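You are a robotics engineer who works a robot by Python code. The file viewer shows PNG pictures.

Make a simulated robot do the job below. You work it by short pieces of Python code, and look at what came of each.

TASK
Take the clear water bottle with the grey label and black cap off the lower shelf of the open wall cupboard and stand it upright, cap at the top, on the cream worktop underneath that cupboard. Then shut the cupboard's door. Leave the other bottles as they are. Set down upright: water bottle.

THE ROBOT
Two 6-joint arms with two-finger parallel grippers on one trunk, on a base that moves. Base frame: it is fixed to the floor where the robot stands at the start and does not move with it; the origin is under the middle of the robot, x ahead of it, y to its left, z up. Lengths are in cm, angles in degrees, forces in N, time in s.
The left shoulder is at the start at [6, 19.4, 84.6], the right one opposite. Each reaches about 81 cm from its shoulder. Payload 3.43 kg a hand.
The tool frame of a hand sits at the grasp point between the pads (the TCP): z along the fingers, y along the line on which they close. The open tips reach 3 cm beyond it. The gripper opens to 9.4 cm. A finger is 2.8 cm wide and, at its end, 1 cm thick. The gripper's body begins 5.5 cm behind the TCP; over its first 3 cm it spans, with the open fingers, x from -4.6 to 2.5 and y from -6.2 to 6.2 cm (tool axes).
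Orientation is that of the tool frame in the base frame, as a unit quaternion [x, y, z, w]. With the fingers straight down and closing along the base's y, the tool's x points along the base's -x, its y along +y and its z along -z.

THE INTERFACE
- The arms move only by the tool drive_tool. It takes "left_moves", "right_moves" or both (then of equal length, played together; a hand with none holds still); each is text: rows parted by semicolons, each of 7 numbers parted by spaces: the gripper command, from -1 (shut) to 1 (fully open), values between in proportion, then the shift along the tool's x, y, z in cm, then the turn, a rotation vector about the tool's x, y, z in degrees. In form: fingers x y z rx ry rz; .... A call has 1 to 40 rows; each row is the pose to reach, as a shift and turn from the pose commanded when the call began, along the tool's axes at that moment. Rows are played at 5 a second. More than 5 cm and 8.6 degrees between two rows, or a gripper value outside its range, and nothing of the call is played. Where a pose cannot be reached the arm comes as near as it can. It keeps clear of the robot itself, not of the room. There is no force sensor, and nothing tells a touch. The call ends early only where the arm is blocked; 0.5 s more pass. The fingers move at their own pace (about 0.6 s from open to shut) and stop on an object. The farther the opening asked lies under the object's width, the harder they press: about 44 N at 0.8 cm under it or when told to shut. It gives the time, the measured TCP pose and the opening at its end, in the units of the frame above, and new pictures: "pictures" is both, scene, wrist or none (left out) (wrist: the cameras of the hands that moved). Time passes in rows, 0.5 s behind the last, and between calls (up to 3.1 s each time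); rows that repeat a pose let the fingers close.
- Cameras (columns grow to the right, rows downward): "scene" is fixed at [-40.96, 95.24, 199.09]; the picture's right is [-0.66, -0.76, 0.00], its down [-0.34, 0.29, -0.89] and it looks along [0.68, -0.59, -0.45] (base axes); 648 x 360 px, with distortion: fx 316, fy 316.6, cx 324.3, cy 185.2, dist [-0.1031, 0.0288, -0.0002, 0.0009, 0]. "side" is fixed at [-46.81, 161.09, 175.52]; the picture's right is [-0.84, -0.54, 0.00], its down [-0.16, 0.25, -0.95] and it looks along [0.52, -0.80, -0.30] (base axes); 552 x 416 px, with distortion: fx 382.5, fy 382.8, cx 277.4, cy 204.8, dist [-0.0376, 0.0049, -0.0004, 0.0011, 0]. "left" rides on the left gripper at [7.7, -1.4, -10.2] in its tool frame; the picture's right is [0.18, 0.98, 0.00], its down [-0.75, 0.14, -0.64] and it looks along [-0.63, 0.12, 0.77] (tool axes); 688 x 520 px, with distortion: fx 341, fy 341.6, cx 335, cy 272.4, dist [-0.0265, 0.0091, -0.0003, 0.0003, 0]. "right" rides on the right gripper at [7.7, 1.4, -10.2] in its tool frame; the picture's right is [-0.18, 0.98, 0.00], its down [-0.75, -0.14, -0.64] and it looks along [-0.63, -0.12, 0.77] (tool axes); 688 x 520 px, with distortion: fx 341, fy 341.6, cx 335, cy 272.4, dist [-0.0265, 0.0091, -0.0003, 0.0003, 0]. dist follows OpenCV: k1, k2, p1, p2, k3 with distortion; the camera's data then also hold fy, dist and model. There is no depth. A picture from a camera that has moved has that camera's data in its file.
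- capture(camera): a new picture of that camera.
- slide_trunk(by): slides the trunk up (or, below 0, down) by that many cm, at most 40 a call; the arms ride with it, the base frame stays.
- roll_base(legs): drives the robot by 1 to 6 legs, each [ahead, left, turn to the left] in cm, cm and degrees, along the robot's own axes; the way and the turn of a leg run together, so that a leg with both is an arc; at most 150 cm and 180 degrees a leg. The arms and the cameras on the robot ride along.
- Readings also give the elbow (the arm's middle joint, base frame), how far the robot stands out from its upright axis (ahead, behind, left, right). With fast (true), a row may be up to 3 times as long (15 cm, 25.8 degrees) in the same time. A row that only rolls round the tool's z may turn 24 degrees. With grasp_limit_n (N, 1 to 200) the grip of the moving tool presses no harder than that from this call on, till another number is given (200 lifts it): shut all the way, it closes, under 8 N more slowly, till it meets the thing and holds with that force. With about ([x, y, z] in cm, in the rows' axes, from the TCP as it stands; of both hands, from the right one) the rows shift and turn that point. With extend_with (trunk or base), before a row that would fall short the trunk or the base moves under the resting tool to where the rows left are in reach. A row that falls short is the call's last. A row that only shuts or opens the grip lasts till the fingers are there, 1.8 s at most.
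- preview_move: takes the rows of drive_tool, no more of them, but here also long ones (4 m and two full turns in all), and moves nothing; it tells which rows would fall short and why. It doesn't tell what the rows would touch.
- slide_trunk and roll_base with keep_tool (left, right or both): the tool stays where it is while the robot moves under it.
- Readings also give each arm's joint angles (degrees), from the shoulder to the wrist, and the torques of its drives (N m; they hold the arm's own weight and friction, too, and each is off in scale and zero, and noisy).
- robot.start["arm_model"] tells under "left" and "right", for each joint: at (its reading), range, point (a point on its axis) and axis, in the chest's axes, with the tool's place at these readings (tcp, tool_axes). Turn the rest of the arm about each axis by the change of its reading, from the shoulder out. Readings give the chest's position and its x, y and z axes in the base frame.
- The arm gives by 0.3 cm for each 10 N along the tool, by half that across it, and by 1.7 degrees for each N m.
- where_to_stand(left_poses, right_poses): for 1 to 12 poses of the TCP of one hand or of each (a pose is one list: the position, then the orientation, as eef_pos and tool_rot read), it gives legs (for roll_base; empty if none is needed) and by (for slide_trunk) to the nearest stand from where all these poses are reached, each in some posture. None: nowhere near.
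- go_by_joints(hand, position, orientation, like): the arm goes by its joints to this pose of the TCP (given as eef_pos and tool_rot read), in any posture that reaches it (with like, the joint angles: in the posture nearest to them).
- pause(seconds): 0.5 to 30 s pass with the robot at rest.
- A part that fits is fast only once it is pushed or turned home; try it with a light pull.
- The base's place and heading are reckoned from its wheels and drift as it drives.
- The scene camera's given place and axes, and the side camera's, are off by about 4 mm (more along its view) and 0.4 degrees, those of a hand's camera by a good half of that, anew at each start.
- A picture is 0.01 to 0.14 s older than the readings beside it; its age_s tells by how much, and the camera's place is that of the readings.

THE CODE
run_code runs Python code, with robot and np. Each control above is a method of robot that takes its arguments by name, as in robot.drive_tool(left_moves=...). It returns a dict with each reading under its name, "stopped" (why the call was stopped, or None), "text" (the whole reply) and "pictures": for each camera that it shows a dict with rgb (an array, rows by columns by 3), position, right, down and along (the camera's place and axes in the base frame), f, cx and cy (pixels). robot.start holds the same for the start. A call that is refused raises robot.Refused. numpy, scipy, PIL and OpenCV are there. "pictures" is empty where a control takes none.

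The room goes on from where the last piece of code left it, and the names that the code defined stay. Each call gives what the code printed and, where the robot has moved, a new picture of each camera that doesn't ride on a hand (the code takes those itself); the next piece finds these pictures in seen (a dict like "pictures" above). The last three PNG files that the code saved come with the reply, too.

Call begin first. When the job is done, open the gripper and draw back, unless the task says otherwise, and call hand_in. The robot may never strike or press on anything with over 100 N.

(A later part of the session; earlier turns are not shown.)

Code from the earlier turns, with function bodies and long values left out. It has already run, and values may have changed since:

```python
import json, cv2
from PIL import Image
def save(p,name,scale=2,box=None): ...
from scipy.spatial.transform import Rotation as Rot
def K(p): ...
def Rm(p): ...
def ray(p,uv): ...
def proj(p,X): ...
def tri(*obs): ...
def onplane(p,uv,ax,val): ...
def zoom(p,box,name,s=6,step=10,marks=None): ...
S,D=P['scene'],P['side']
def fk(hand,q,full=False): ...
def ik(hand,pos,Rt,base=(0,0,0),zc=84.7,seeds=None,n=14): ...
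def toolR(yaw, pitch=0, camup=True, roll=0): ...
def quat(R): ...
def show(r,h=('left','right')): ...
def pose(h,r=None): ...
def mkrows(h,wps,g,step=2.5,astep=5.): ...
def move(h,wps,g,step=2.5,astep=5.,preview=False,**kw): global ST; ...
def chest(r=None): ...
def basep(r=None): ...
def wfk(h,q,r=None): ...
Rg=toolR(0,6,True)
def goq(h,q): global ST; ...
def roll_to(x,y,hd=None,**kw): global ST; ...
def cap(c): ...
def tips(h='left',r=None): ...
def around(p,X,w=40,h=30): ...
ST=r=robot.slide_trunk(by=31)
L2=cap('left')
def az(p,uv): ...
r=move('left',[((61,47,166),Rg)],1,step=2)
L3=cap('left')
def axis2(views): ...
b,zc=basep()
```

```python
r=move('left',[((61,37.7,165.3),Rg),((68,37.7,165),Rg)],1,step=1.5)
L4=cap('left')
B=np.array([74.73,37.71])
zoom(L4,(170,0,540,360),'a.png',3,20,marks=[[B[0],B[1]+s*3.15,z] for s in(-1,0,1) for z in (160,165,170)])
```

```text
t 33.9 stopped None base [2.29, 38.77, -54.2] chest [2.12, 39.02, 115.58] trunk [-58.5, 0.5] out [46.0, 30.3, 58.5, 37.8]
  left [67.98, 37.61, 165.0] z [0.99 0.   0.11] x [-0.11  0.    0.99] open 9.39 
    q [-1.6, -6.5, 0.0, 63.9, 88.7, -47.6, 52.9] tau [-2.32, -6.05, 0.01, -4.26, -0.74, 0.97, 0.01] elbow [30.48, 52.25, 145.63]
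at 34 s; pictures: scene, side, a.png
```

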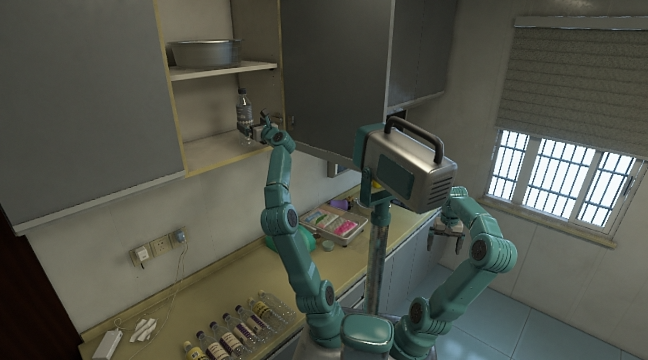

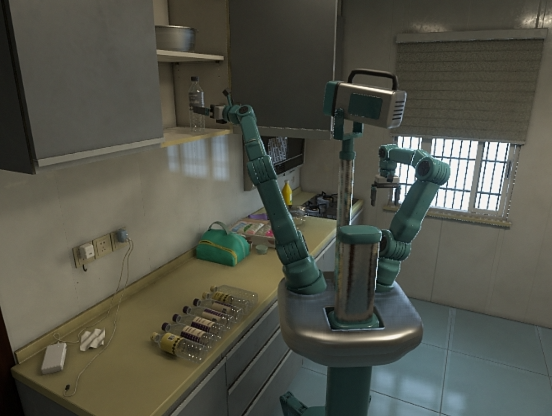

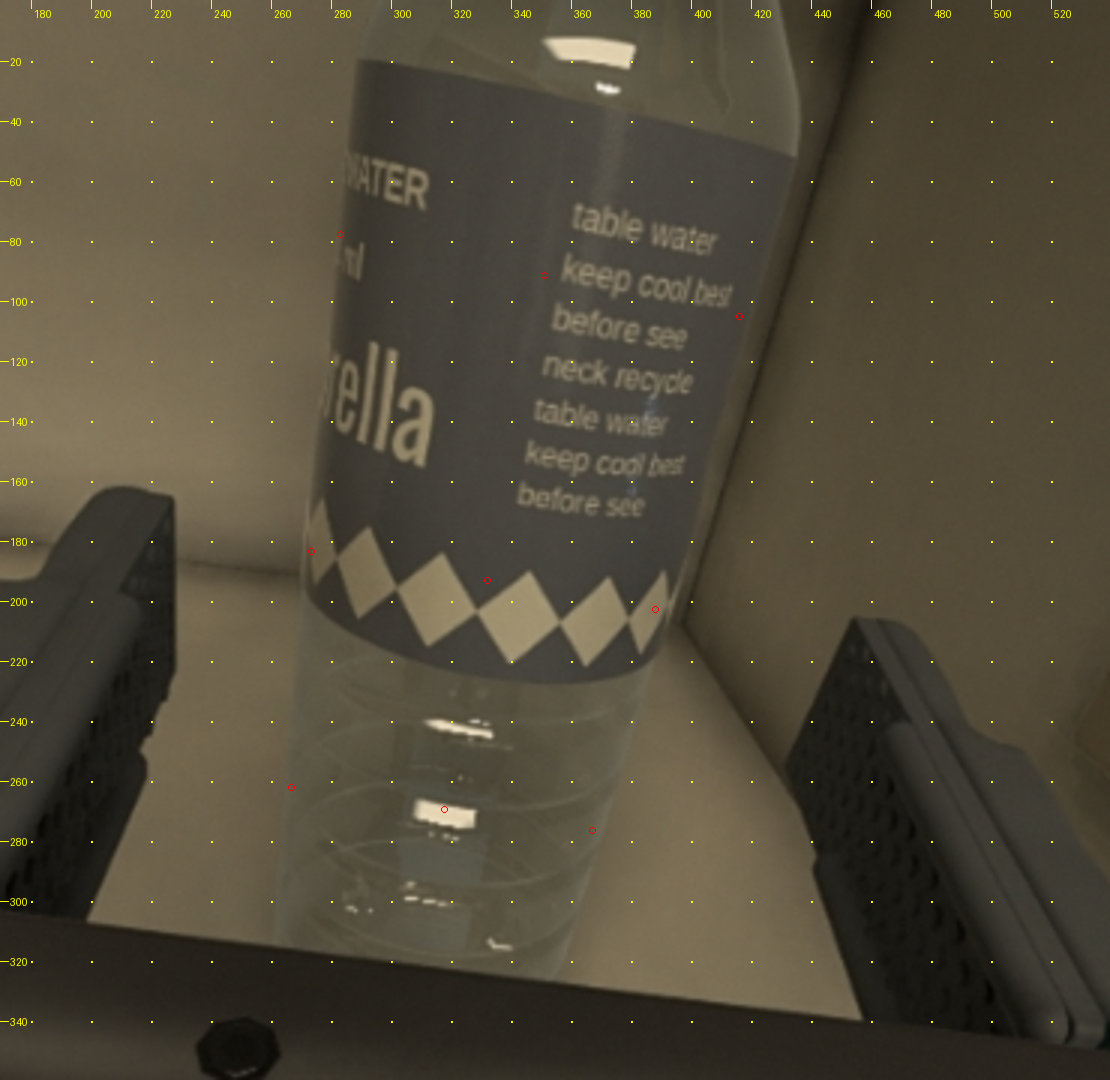

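```python
print(axis2([(L2,[(324.5,47),(309.3,157)],[(410.5,66),(385,168)]),(L3,[(441.5,78),(407,187)],[(539,101),(499.5,190)]),(L4,[(288,19),(271.5,195)],[(434.5,51),(390,214)])]))
r=move('left',[((74.9,37.68,165),Rg)],1,step=1.2)
L5=cap('left')
def grip(h,g,n=1,**kw):
    global ST
    ST=robot.drive_tool(**{h+'_moves':'; '.join(['%.3f 0 0 0 0 0 0'%g]*n)},**kw); show(ST,(h,)); return ST
r=grip('left',-1,3,grasp_limit_n=22)
L6=cap('left')
Image.fromarray(np.hstack([L5['rgb'],L6['rgb']])).save('a.png')
D2=cap('side'); zoom(D2,(160,60,260,150),'b.png',10)
```

```text
(array([74.8 , 37.68]), [np.float64(6.328682670610379), np.float64(6.302419368360357), np.float64(6.4436182601584795)])
t 35.6 stopped None base [2.29, 38.77, -54.2] chest [2.12, 39.04, 115.58] trunk [-58.5, 0.5] out [50.0, 30.3, 64.2, 37.8]
  left [74.91, 37.62, 165.1] z [ 0.99 -0.    0.11] x [-0.11 -0.    0.99] open 9.39 
    q [10.4, 5.8, 0.0, 44.4, 104.7, -38.8, 40.8] tau [-3.03, -11.5, -0.03, -3.86, -0.57, 1.37, 0.06] elbow [34.92, 47.32, 144.65]
t 37.4 stopped None base [2.29, 38.77, -54.2] chest [2.15, 39.01, 115.59] trunk [-58.5, 0.5] out [48.8, 30.3, 63.3, 37.8]
  left [74.93, 37.57, 165.09] z [0.99 0.   0.1 ] x [-0.1  -0.    0.99] open 6.32 
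    q [10.4, 5.8, 0.0, 44.4, 104.6, -38.8, 40.8] tau [-2.75, -11.32, 0.03, -4.26, -0.52, 1.35, 0.04] elbow [34.81, 47.32, 144.64]
at 37 s; pictures: scene, side, a.png, b.png
```

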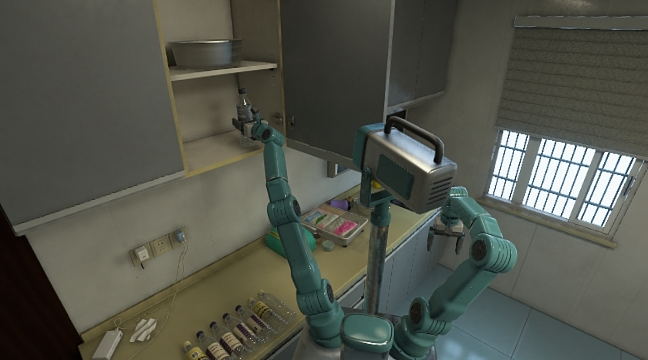

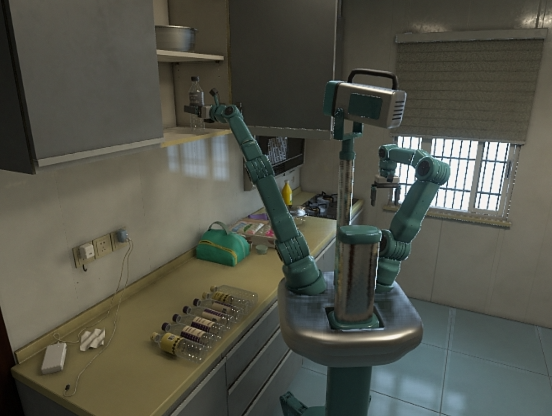

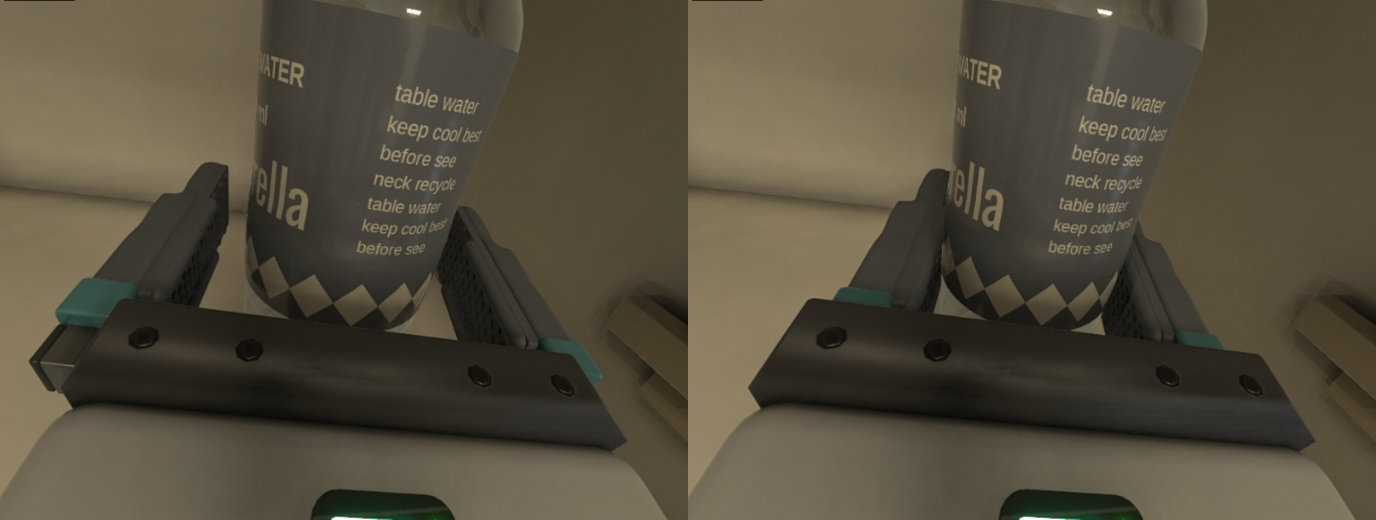

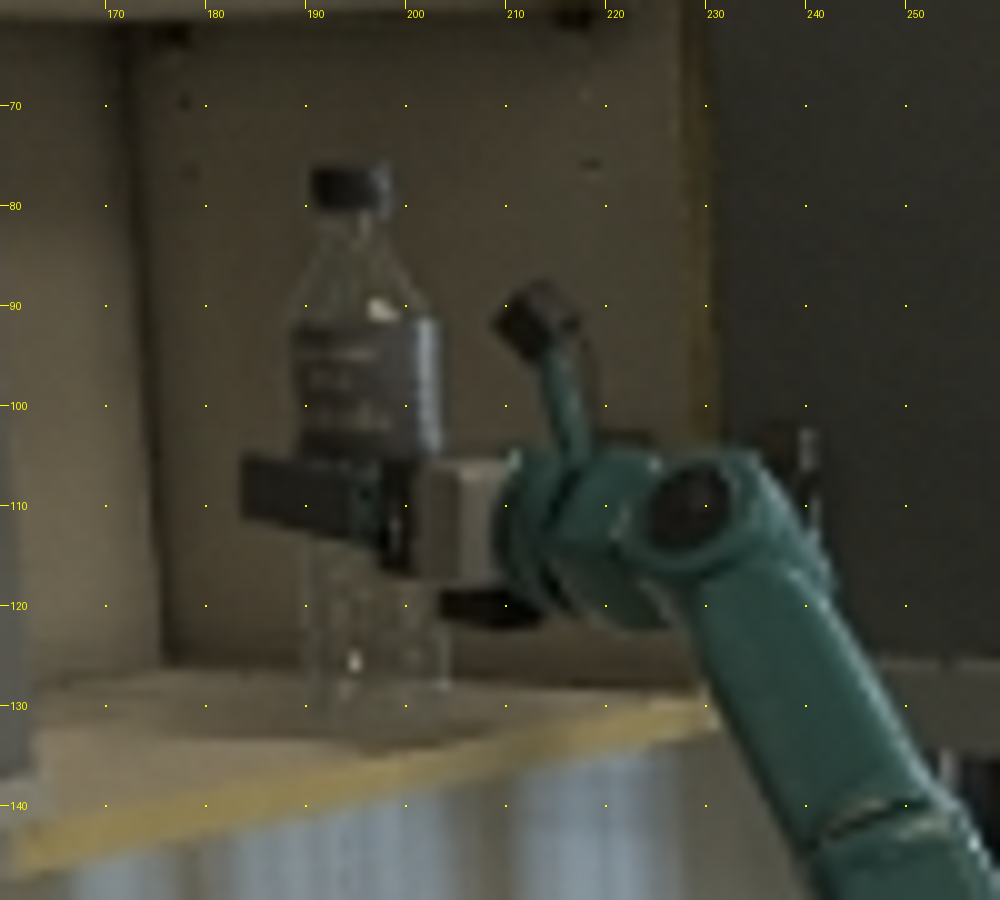

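```python
Pg,Rgr=pose('left')
r=move('left',[((74.3,37.6,166.7),Rg)],-1,step=.6)
L7=cap('left')
Image.fromarray(np.hstack([L6['rgb'],L7['rgb']])).save('a.png')
D2=cap('side'); zoom(D2,(160,60,260,150),'b.png',10)
```

```text
t 38.5 stopped None base [2.29, 38.77, -54.2] chest [2.13, 39.02, 115.58] trunk [-58.5, 0.5] out [48.3, 30.3, 62.8, 37.8]
  left [74.27, 37.77, 166.68] z [ 0.99 -0.    0.11] x [-0.11 -0.    0.99] open 6.33 
    q [8.3, 8.4, 0.0, 36.5, 108.8, -41.8, 33.6] tau [-2.68, -11.73, 0.08, -3.67, -0.55, 1.72, 0.03] elbow [35.71, 45.61, 144.36]
at 38 s; pictures: scene, side, a.png, b.png
```

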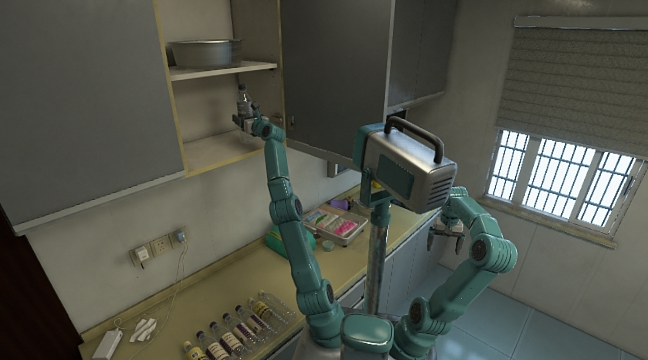

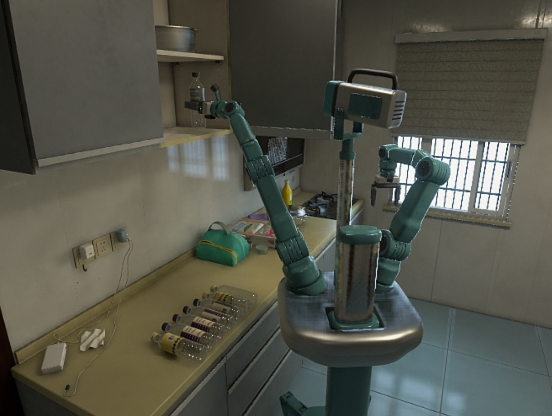

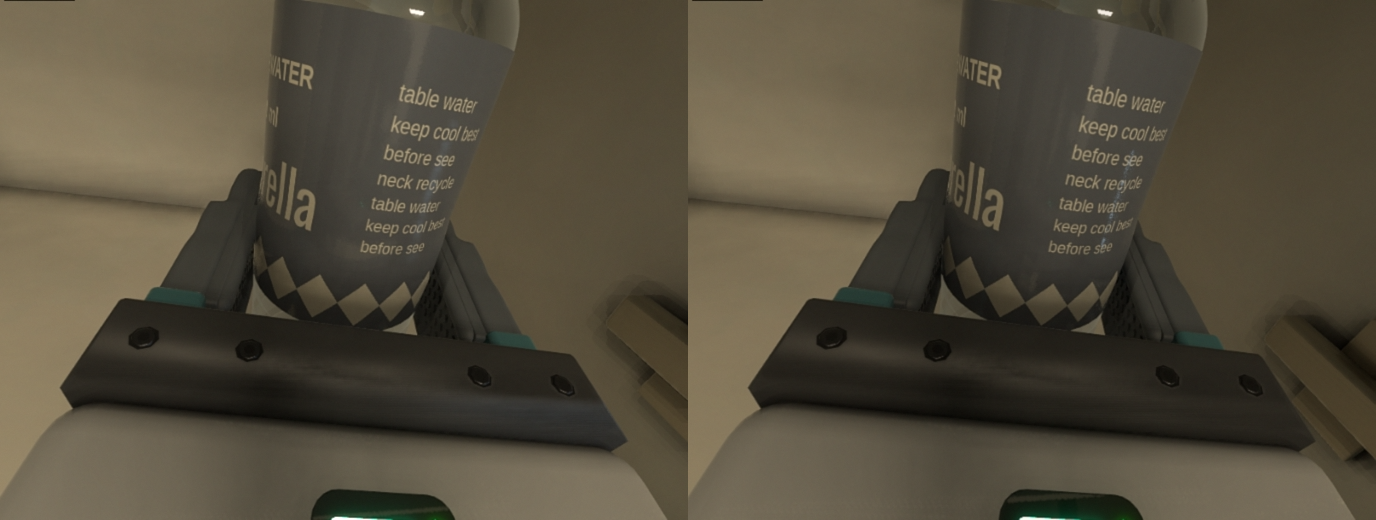

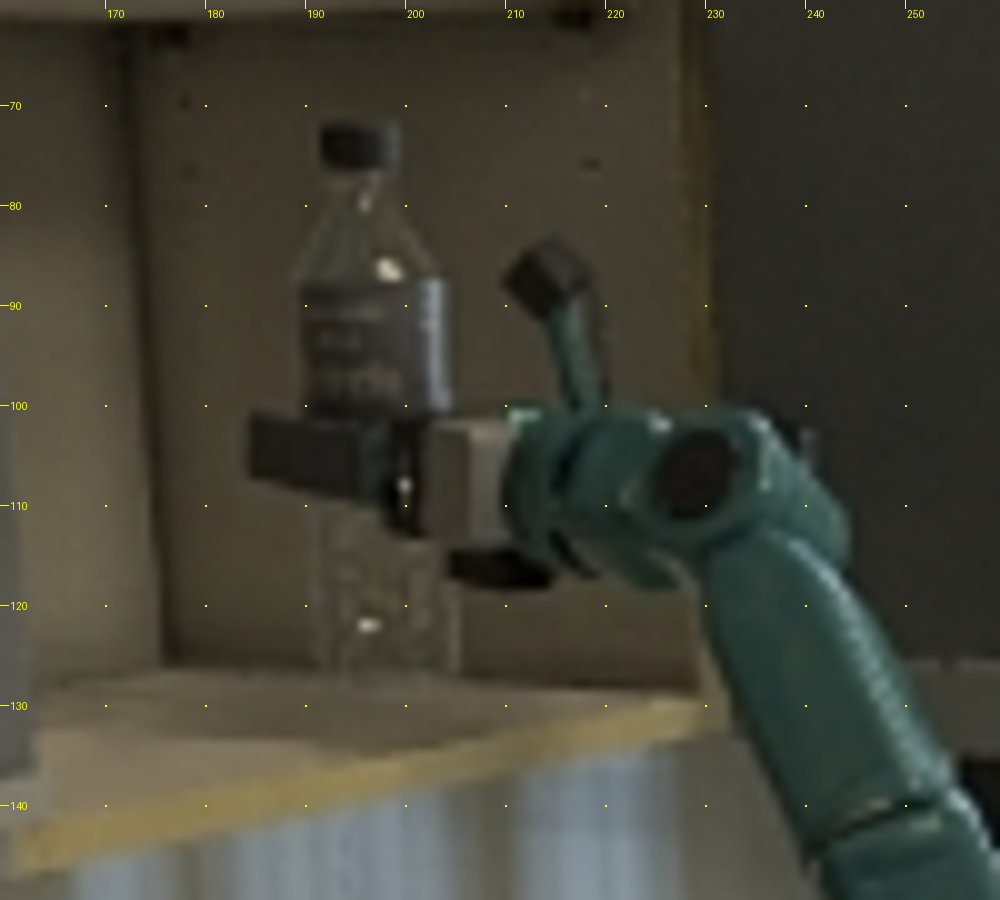

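```python
r=move('left',[((70,37.8,167.4),Rg),((57,39,167.4),Rg)],-1,step=1.5)
b,zc=basep()
for zc_ in (84.6,75,68):
    q=ST['left_joint angles']
    for pos in [(57,39,167.4-115.6+zc_),(66,36,115),(74,33,105),(75,33,91.5),(65,33,91.5),(62,34,100)]:
        s=ik('left',pos,Rg,b,zc_,seeds=[q])
        if s:
            q=s[0]; t,R,pp=wfk('left',q); print(zc_,pos,q,'elbow',pp[3]+[0,0,zc_-zc],'wrist',pp[5]+[0,0,zc_-zc])
        else: print(zc_,pos,None)
```

```text
t 41.3 stopped None base [2.29, 38.77, -54.2] chest [2.17, 39.02, 115.59] trunk [-58.5, 0.5] out [37.3, 30.3, 49.5, 37.7]
  left [57.12, 39.18, 167.49] z [0.99 0.   0.1 ] x [-0.1   0.01  0.99] open 6.33 
    q [-32.6, -15.2, 0.0, 72.8, 74.0, -73.7, 49.0] tau [-0.62, 2.73, 0.17, -3.16, -0.77, 1.39, 0.01] elbow [29.86, 56.71, 144.46]
84.6 (57, 39, 136.4) [-32.6 -15.5   0.   73.4  74.  -73.4  49. ] elbow [ 29.87  56.83 113.37] wrist [ 36.62  38.89 134.26]
84.6 (66, 36, 115) [  9.1 -17.5   0.  114.7  53.5 -50.6 108.2] elbow [ 25.88  56.23 114.47] wrist [ 45.61  35.92 112.88]
84.6 (74, 33, 105) [ 21.4   0.9   0.  113.1  34.5 -54.3 133.6] elbow [ 33.62  49.6  113.97] wrist [ 53.59  32.84 102.82]
84.6 (75, 33, 91.5) [ 29.6  16.5   0.  121.   21.  -72.2 152.4] elbow [ 40.67  45.97 110.26] wrist [54.62 32.87 89.33]
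84.6 (65, 33, 91.5) [ 21.1   8.6   0.  141.2  27.8 -85.5 152.9] elbow [ 36.84  47.05 112.68] wrist [44.6  32.9  89.37]
84.6 (62, 34, 100) [ 12.   -9.2   0.  141.2  37.6 -73.6 138.3] elbow [ 29.2   52.99 114.78] wrist [41.61 33.9  97.88]
75 (57, 39, 126.80000000000001) [-32.6 -15.5   0.   73.4  74.  -73.4  49. ] elbow [ 29.87  56.83 103.77] wrist [ 36.62  38.89 124.66]
75 (66, 36, 115) [  0.5 -15.5   0.   94.6  70.2 -49.6  82. ] elbow [ 27.25  55.95 104.73] wrist [ 45.59  35.91 112.88]
75 (74, 33, 105) [ 15.6  -3.2   0.   99.1  50.1 -44.6 112.1] elbow [ 31.7   50.78 104.91] wrist [ 53.6   32.88 102.84]
75 (75, 33, 91.5) [ 24.5   5.3   0.  115.1  29.3 -58.3 140.5] elbow [ 35.66  48.46 103.58] wrist [54.58 32.86 89.33]
75 (65, 33, 91.5) [ 13.9  -6.    0.  134.2  36.8 -69.6 137. ] elbow [ 30.51  51.78 105.09] wrist [44.61 32.89 89.33]
75 (62, 34, 100) [  3.2 -17.8   0.  128.4  50.4 -63.3 116.5] elbow [ 26.22  56.75 104.62] wrist [41.59 33.9  97.87]
68 (57, 39, 119.80000000000001) [-32.6 -15.5   0.   73.4  74.  -73.4  49. ] elbow [29.87 56.83 96.77] wrist [ 36.62  38.89 117.66]
68 (66, 36, 115) [ -5.7 -10.1   0.   75.3  80.6 -51.9  62.6] elbow [29.3  53.71 97.97] wrist [ 45.61  35.93 112.86]
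68 (74, 33, 105) [ 11.1  -2.5   0.   84.9  65.  -41.1  91.8] elbow [31.9  50.41 97.9 ] wrist [ 53.62  32.86 102.84]
68 (75, 33, 91.5) [ 20.5   0.3   0.  107.1  38.4 -49.5 127.8] elbow [33.33 49.75 97.47] wrist [54.59 32.85 89.35]
68 (65, 33, 91.5) [  8.3 -12.1   0.  125.4  45.8 -61.5 122.2] elbow [28.12 54.21 98.11] wrist [44.61 32.88 89.33]
68 (62, 34, 100) [ -3.3 -19.2   0.  116.1  59.9 -60.6  99.6] elbow [26.32 57.76 97.2 ] wrist [41.59 33.88 97.85]
at 41 s; pictures: scene, side
```

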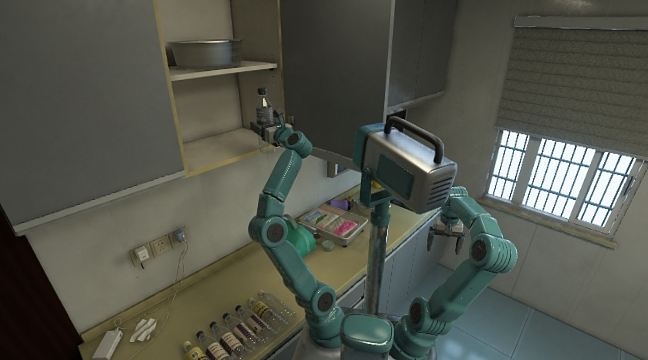

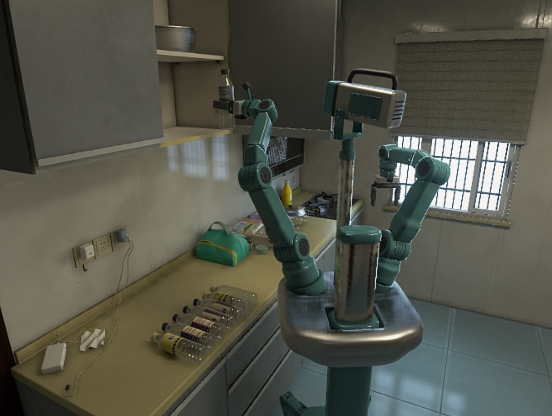

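```python
ST=r=robot.slide_trunk(by=-35); show(r,('left',))
move('left',[((66,36,115),Rg),((77,32.5,102),Rg),((77,32.5,91.5),Rg)],-1,preview=True)
r=move('left',[((66,36,115),Rg)],-1,step=2)
M1=cap('left')
r=move('left',[((77,32.5,102),Rg)],-1,step=2)
M2=cap('left')
Image.fromarray(np.hstack([M1['rgb'],M2['rgb']])).save('a.png')
D2=cap('side'); zoom(D2,(150,190,290,320),'b.png',8)
S2=cap('scene'); zoom(S2,(200,190,340,330),'c.png',7)
```

```text
t 46.2 stopped None base [2.29, 38.77, -54.2] chest [2.2, 39.04, 80.81] trunk [-23.5, 35.5] out [37.4, 30.3, 49.5, 37.7]
  left [57.09, 38.96, 132.5] z [0.99 0.   0.1 ] x [-0.1   0.    0.99] open 6.33 
    q [-32.4, -15.5, 0.0, 73.5, 74.0, -73.6, 49.5] tau [-0.9, 1.83, 0.06, -2.78, -0.89, 1.12, 0.01] elbow [30.04, 56.81, 109.76]
every row is in reach
t 48.9 stopped None base [2.29, 38.77, -54.2] chest [2.2, 39.06, 80.81] trunk [-23.5, 35.5] out [45.0, 30.3, 55.1, 37.7]
  left [66.17, 36.09, 114.96] z [ 0.99 -0.    0.11] x [-0.11 -0.    0.99] open 6.33 
    q [6.0, -17.4, 0.0, 107.5, 59.9, -49.4, 98.2] tau [-1.2, -4.77, 0.06, -5.7, -0.94, -0.22, 0.04] elbow [26.34, 56.67, 110.29]
t 51.3 stopped None base [2.28, 38.77, -54.1] chest [2.16, 39.08, 80.81] trunk [-23.5, 35.5] out [54.1, 30.3, 61.7, 37.8]
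  left [76.78, 32.47, 102.03] z [0.99 0.   0.1 ] x [-0.1   0.01  0.99] open 6.33 
    q [22.5, 4.5, 0.0, 105.8, 35.3, -50.8, 132.1] tau [-3.57, -14.62, -0.08, -5.73, -0.63, -1.03, -0.03] elbow [35.2, 48.58, 109.55]
at 51 s; pictures: scene, side, a.png, b.png, c.png
```

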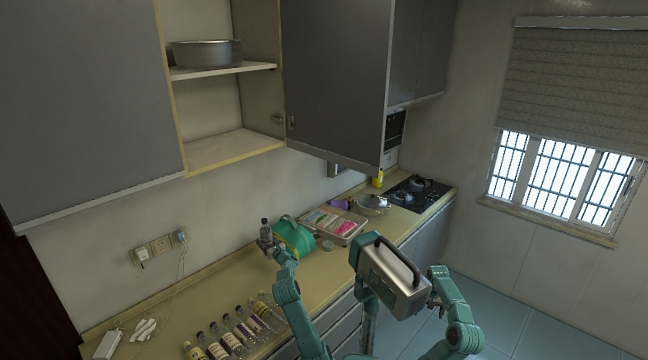

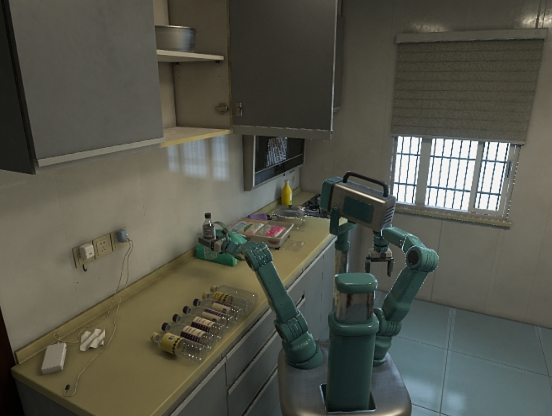

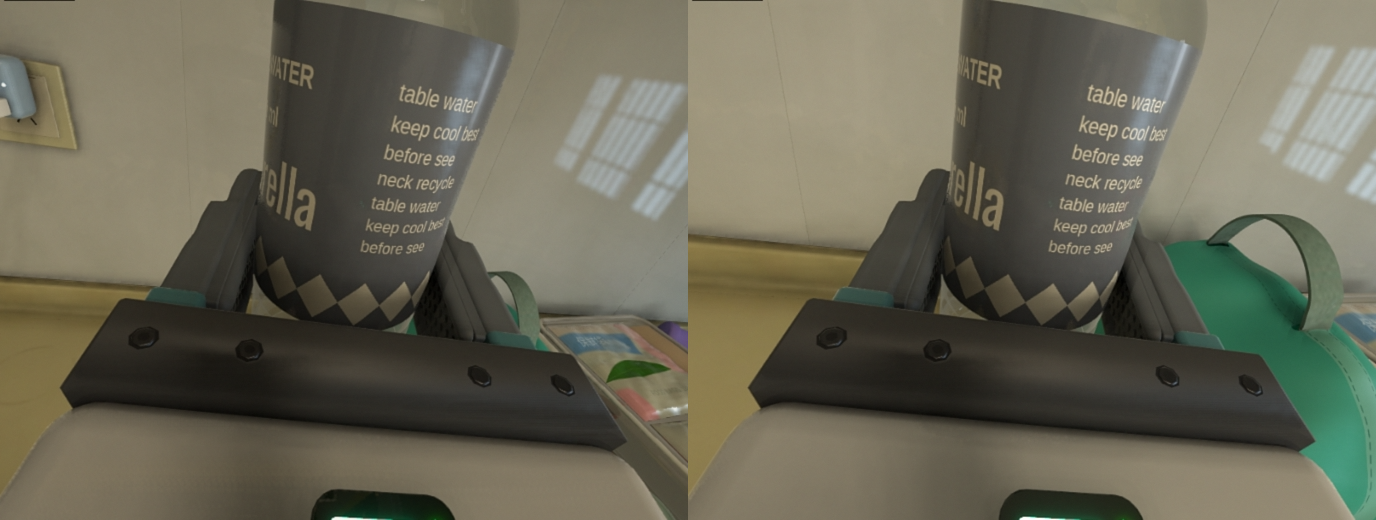

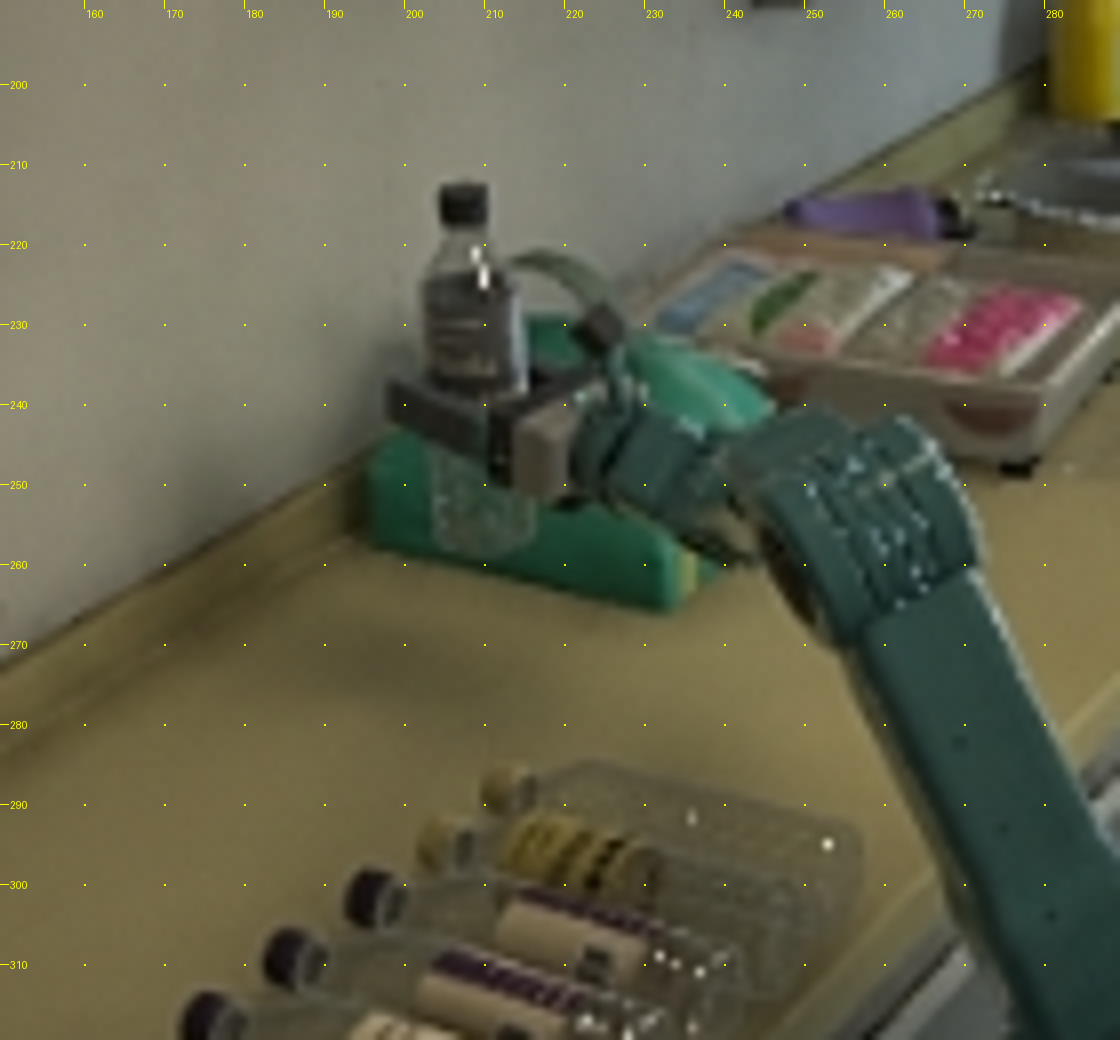

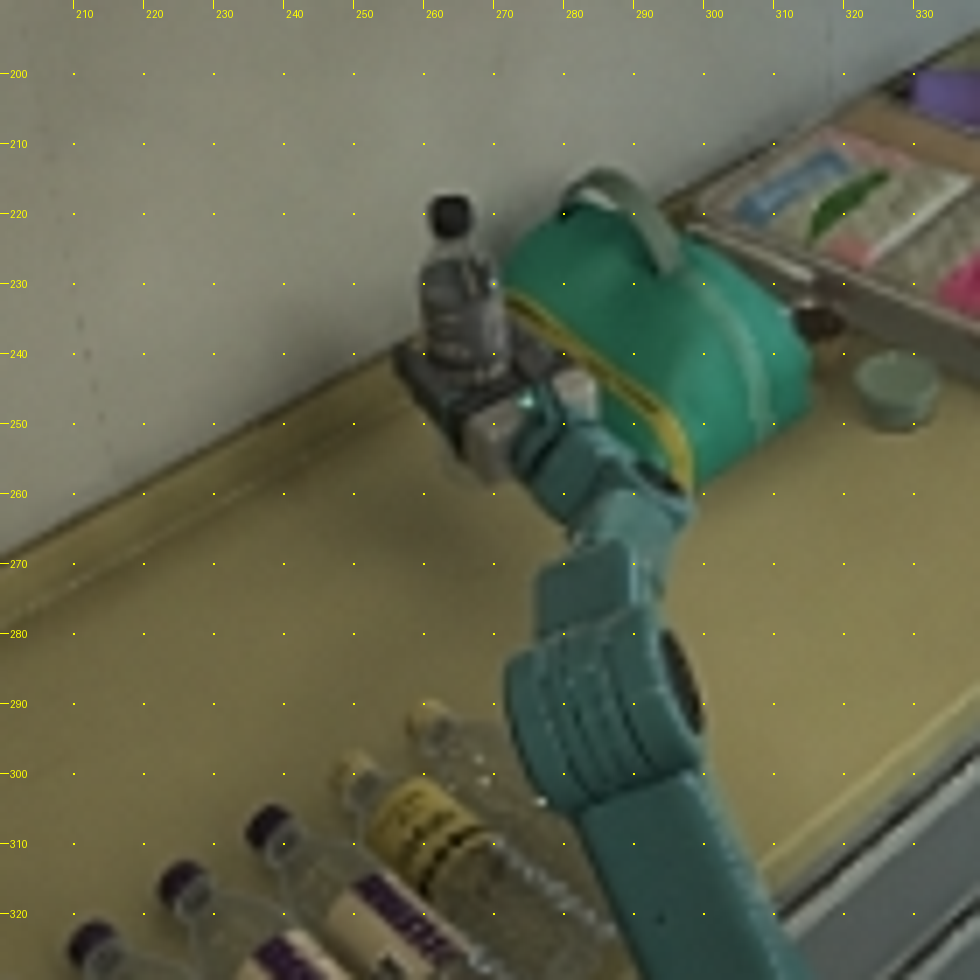

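```python
def shift(a,b,box=(300,70,480,260)):
    A=cv2.cvtColor(a['rgb'],cv2.COLOR_RGB2GRAY)[box[1]:box[3],box[0]:box[2]].astype(np.float32)
    Bq=cv2.cvtColor(b['rgb'],cv2.COLOR_RGB2GRAY)[box[1]:box[3],box[0]:box[2]].astype(np.float32)
    return np.round(cv2.phaseCorrelate(A,Bq,cv2.createHanningWindow(A.shape[::-1],cv2.CV_32F))[0],2)
r=move('left',[((77,32.5,94),Rg)],-1,step=1.2)
for z in (93.3,92.8):
    r=move('left',[((77,32.5,z),Rg)],-1,step=.4); m=cap('left'); print('label shift',shift(M2,m))
D2=cap('side'); zoom(D2,(180,220,260,300),'b.png',12,marks=[[77+3.15*np.cos(a),32.5+3.15*np.sin(a),82.4] for a in np.arange(0,6.28,.785)])
S2=cap('scene'); print(tri((S2,(263.8,220.3)),(D2,(207.3,215))))
save(m,'a.png',1.2)
```

```text
t 53.1 stopped None base [2.29, 38.77, -54.2] chest [2.17, 39.07, 80.81] trunk [-23.5, 35.5] out [54.2, 30.3, 61.9, 37.8]
  left [76.95, 32.45, 93.91] z [0.99 0.   0.1 ] x [-0.1  -0.01  0.99] open 6.33 
    q [27.1, 11.4, 0.0, 113.2, 25.8, -61.0, 144.4] tau [-3.97, -14.95, 0.17, -5.47, -0.52, -1.34, 0.0] elbow [38.72, 47.1, 108.06]
t 53.8 stopped None base [2.29, 38.77, -54.2] chest [2.2, 39.06, 80.81] trunk [-23.5, 35.5] out [54.3, 30.3, 62.1, 37.7]
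  left [77.26, 32.57, 93.24] z [0.99 0.   0.1 ] x [-0.1   0.01  0.99] open 6.33 
    q [27.6, 12.1, 0.0, 113.1, 25.2, -61.5, 145.9] tau [-3.31, -15.74, 0.2, -5.68, -0.6, -1.48, 0.0] elbow [38.67, 47.08, 107.64]
label shift [-0.  0.]
t 54.6 stopped None base [2.29, 38.77, -54.2] chest [2.19, 39.06, 80.81] trunk [-23.5, 35.5] out [54.2, 30.3, 61.9, 37.8]
  left [76.98, 32.55, 92.79] z [0.99 0.   0.11] x [-0.11 -0.    0.99] open 6.33 
    q [27.6, 12.6, 0.0, 114.0, 24.7, -63.0, 146.3] tau [-3.12, -15.63, 0.03, -5.05, -0.65, -1.58, 0.04] elbow [39.16, 46.85, 107.74]
label shift [0.02 0.01]
(array([ 76.59,  32.61, 115.  ]), [0.19, 0.19])
at 55 s; pictures: scene, side, b.png, a.png
```

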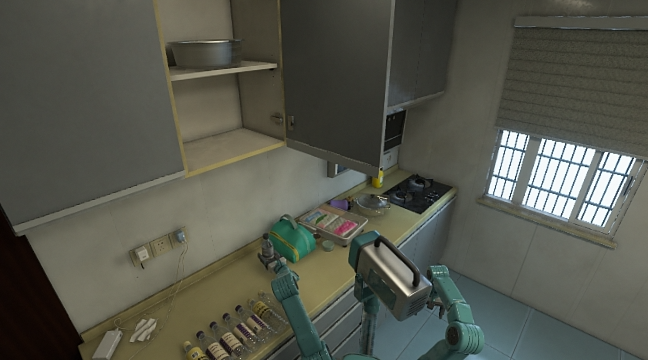

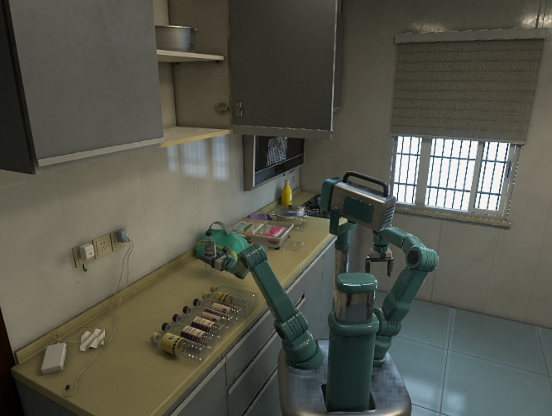

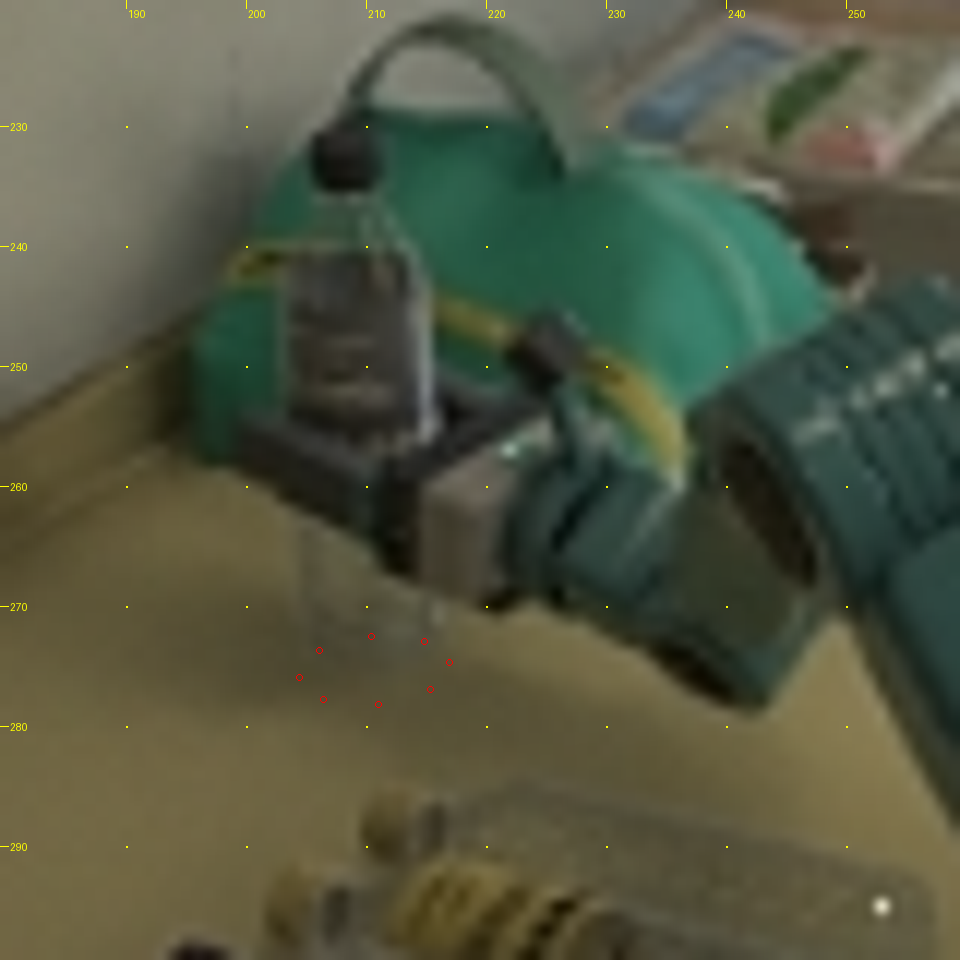

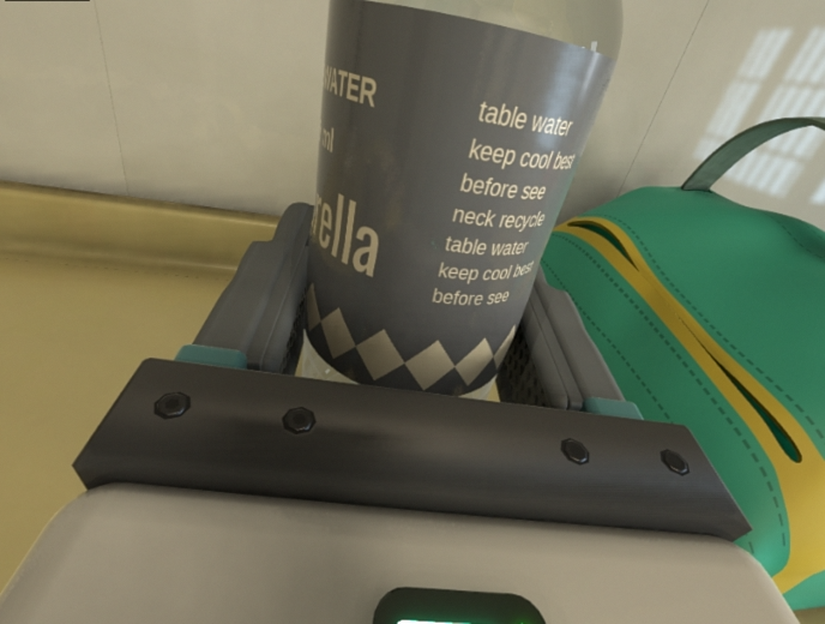

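```python
def nudge(h,d,g,n=1,**kw):
    global ST
    p,R=pose(h); v=R.T@np.array(d,float)
    ST=robot.drive_tool(**{h+'_moves':'; '.join('%.3f %.3f %.3f %.3f 0 0 0'%(g,*(v*(i+1)/n)) for i in range(n))},**kw); return ST
for i in range(6):
    r=nudge('left',(0,0,-.3),-1); m=cap('left'); s=shift(M2,m); tau=r['left_joint torques']
    print(r['left_eef_pos'],pose('left')[1][:,2].round(3),tau,s)
    if np.abs(s).max()>.4 or tau[5]>-1.1 or tau[3]>-4.0: print('contact'); break
```

```text
[76.92, 32.54, 92.57] [ 0.99 -0.    0.11] [-3.42, -15.56, 0.13, -4.71, -0.66, -1.61, 0.05] [-0.01  0.  ]
[76.87, 32.44, 92.2] [ 0.99 -0.    0.11] [-3.26, -15.67, 0.18, -4.98, -0.65, -1.66, 0.03] [ 0.01 -0.  ]
[77.01, 32.51, 92.15] [ 0.99 -0.    0.11] [-3.48, -15.88, 0.03, -5.14, -0.61, -1.51, 0.04] [-0.01  0.01]
[76.9, 32.63, 91.74] [0.99 0.   0.11] [-2.47, -15.31, -0.06, -4.68, -0.33, -1.12, 0.01] [0.02 0.01]
[76.76, 32.49, 91.98] [0.99 0.   0.12] [-2.66, -10.21, 0.03, -1.48, 0.04, 0.53, 0.05] [-0.  0.]
contact
at 57 s; pictures: scene, side
```

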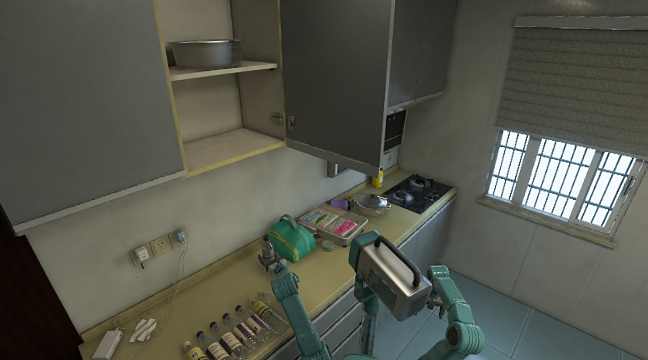

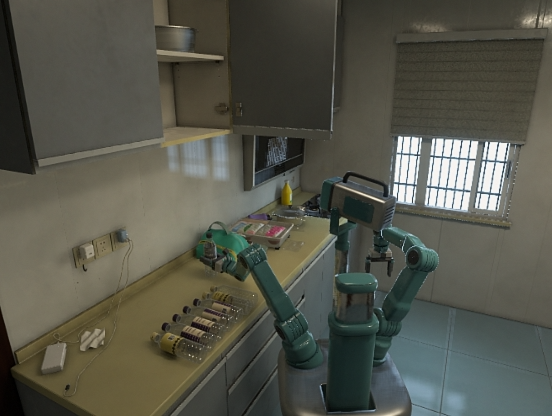

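```python
r=nudge('left',(0,0,.2),-1); show(r,('left',))
ST=r=robot.drive_tool(left_moves='; '.join('%.2f 0 0 0 0 0 0'%g for g in (.36,.45,.55,.7,.85,1,1))); show(r,('left',))
m=cap('left'); print(shift(M2,m)); save(m,'a.png',1.2)
```

```text
t 57.4 stopped None base [2.29, 38.77, -54.2] chest [2.16, 39.07, 80.81] trunk [-23.5, 35.5] out [54.2, 30.3, 61.8, 37.8]
  left [76.85, 32.58, 91.8] z [0.99 0.   0.11] x [-0.11 -0.    0.99] open 6.33 
    q [28.0, 13.8, 0.0, 114.6, 23.9, -64.5, 147.3] tau [-3.7, -13.26, 0.09, -3.33, -0.17, -0.25, 0.03] elbow [39.57, 46.38, 107.48]
t 60.2 stopped None base [2.29, 38.77, -54.2] chest [2.2, 39.06, 80.81] trunk [-23.5, 35.5] out [55.4, 30.3, 62.6, 37.8]
  left [76.88, 32.4, 91.65] z [0.99 0.   0.1 ] x [-0.1  -0.01  0.99] open 9.36 
    q [28.0, 13.9, 0.0, 114.8, 24.0, -64.7, 147.2] tau [-3.67, -16.2, 0.06, -4.97, -0.57, -1.48, 0.01] elbow [39.58, 46.52, 107.58]
[ 1.27 -9.04]
at 60 s; pictures: scene, side, a.png
```

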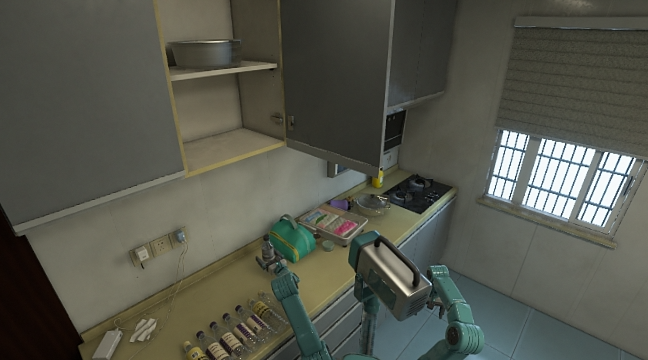

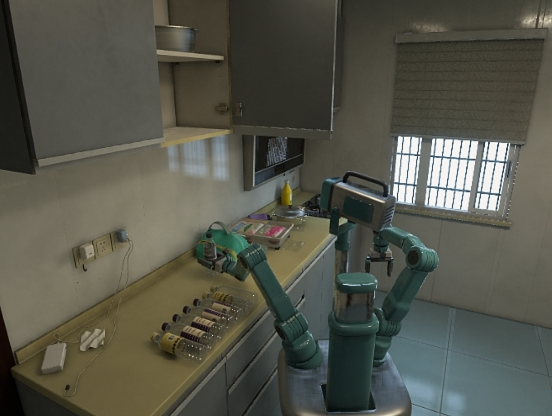

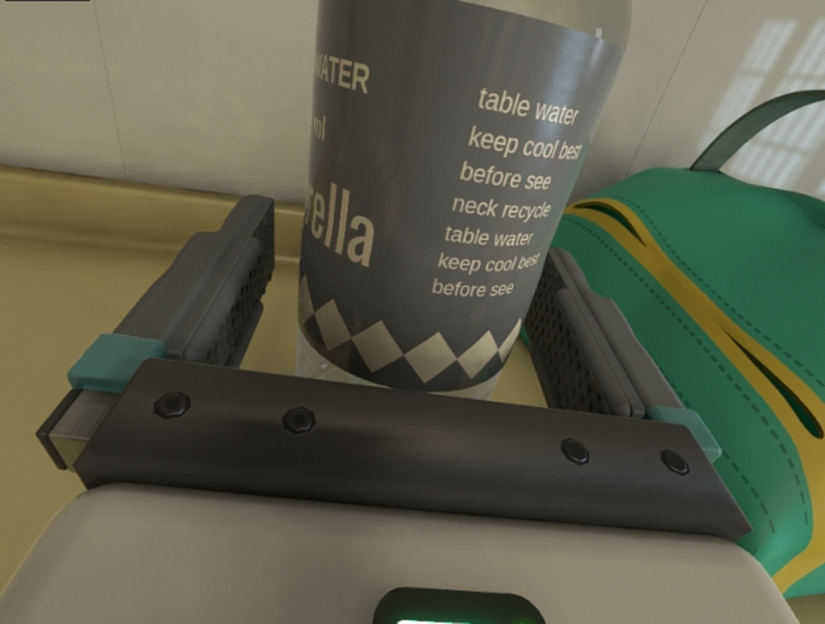

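```python
wp=[((68,32.45,95),Rg),((64,33,104),Rg)]
move('left',wp,1,preview=True)
r=move('left',wp,1,step=1.2)
M3=cap('left'); save(M3,'a.png',1.2)
D2=cap('side'); zoom(D2,(130,200,290,380),'b.png',6)
```

```text
every row is in reach
t 64.0 stopped None base [2.29, 38.77, -54.2] chest [2.2, 39.06, 80.81] trunk [-23.5, 35.5] out [47.3, 30.3, 52.5, 37.8]
  left [64.04, 33.13, 103.98] z [0.99 0.   0.11] x [-0.11 -0.    0.99] open 9.36 
    q [7.1, -13.2, 0.0, 127.8, 46.0, -63.7, 122.6] tau [-1.52, -6.42, 0.31, -5.58, -0.97, -0.8, 0.03] elbow [27.75, 54.83, 110.82]
at 64 s; pictures: scene, side, a.png, b.png
```

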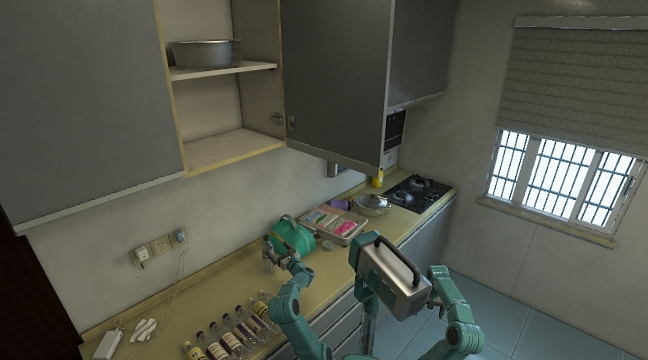

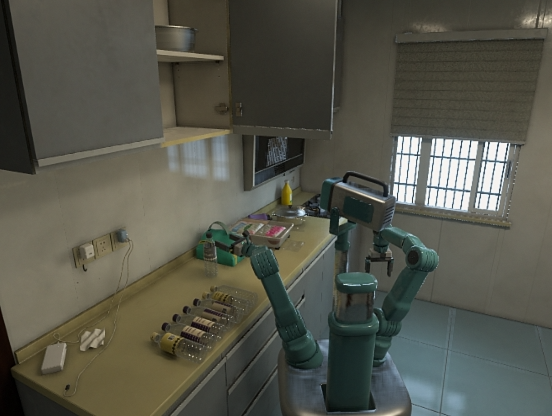

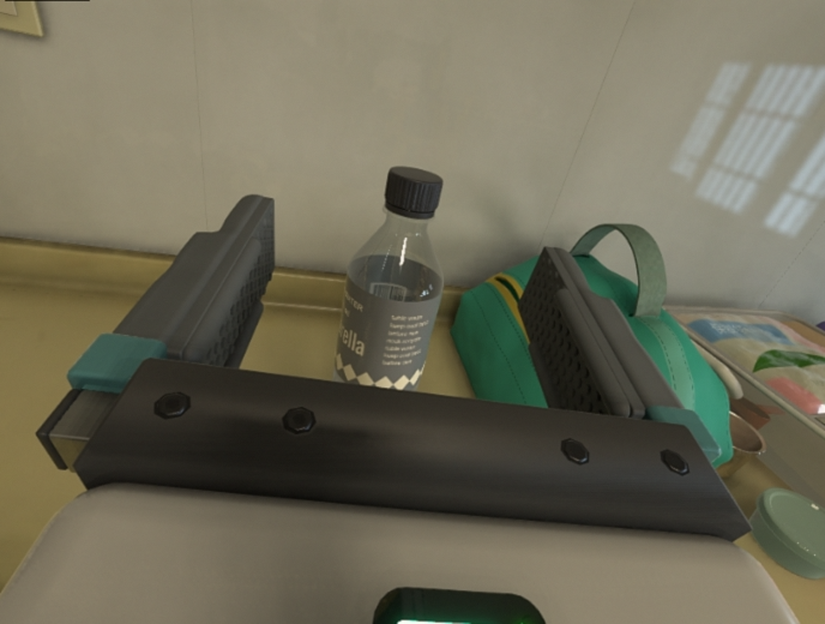

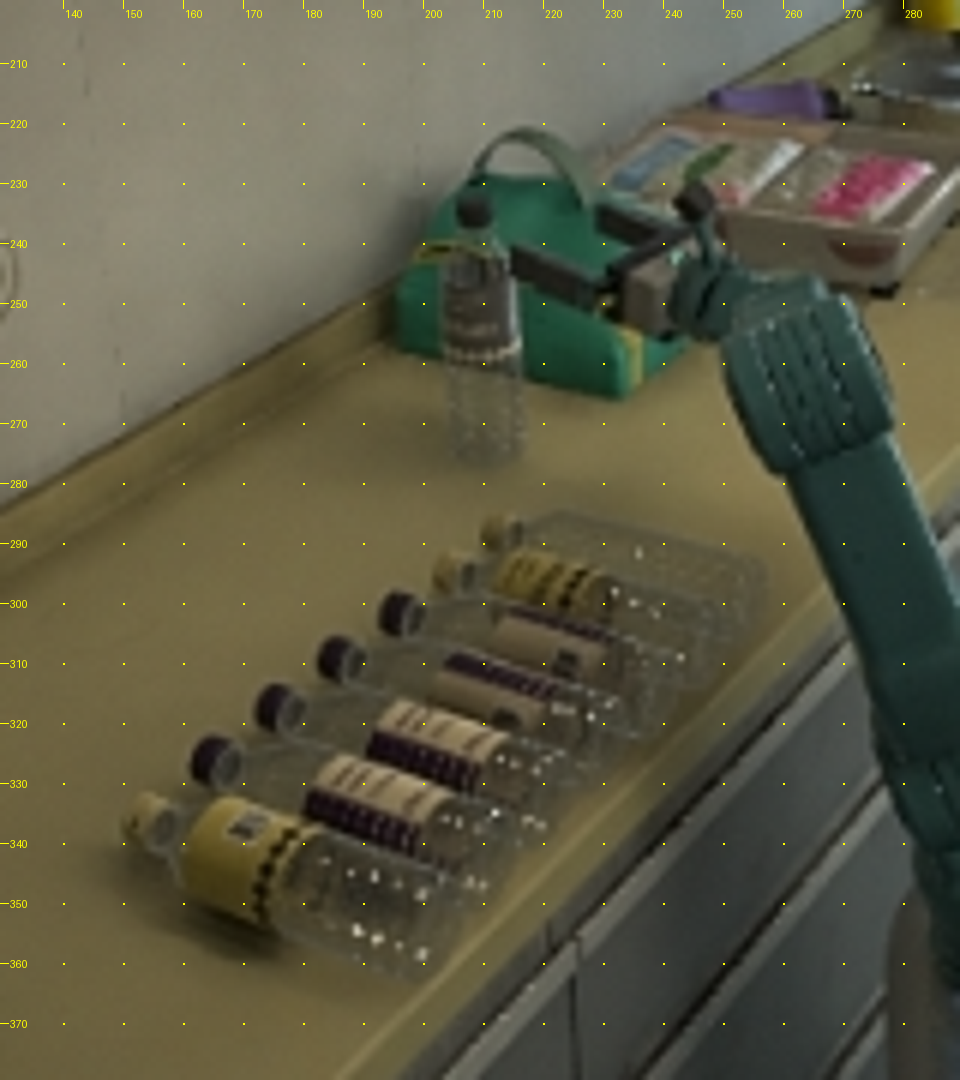

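```python
H=np.array([66,22.6])
def u(a): a=np.radians(a); return np.array([np.cos(a),np.sin(a)])
def peg(phi,r=33,d=3,z=156): return np.r_[H+r*u(phi)+d*u(phi+90),z]
def upR(xaz,tilt=0,taz=0):
    x=np.r_[u(xaz),0]; z=np.array([0,0,1.]); R=np.array([x,np.cross(z,x),z]).T
    return Rot.from_rotvec(np.radians(tilt)*np.r_[u(taz+90),0]).as_matrix()@R
b,zc=basep()
for zc_ in (98,):
  for phi in (192,170,150,130,110,95):
    s=ik('left',peg(phi),upR(phi+90),b,zc_,n=16)
    print(zc_,phi,peg(phi),[q[[0,1,3,4,5,6]].round().astype(int).tolist() for q in s])
print(tri((S,(184,170)),(D,(163,137))),tri((S,(13.5,228)),(D,(39,162))))
zoom(S,(0,150,200,250),'a.png',7); zoom(D,(20,120,180,190),'b.png',8)
```

```text
98 192 [ 34.34  12.8  156.  ] [[-32, 15, 77, -17, -82, -7]]
98 170 [ 32.98  25.38 156.  ] [[-33, -7, 100, 163, 81, -167], [-33, -7, 100, -17, -81, 13]]
98 150 [ 35.92  36.5  156.  ] [[-23, -25, 108, 161, 75, -134], [-23, -25, 108, -19, -75, 46]]
98 130 [ 42.49  45.95 156.  ] [[16, -31, 103, 160, 78, -74], [16, -31, 103, -20, -78, 107]]
98 110 [ 51.89  52.58 156.  ] [[50, -18, 86, -13, -84, 158]]
98 95 [ 60.14  55.21 156.  ] [[-124, -59, 64, 136, -16, -139], [-124, -59, 64, -44, 16, 41]]
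(array([ 61.2 ,  68.74, 157.57]), [0.23, 0.23]) (array([ 55.33, 114.72, 157.08]), [0.02, 0.02])
at 64 s; pictures: a.png, b.png
```

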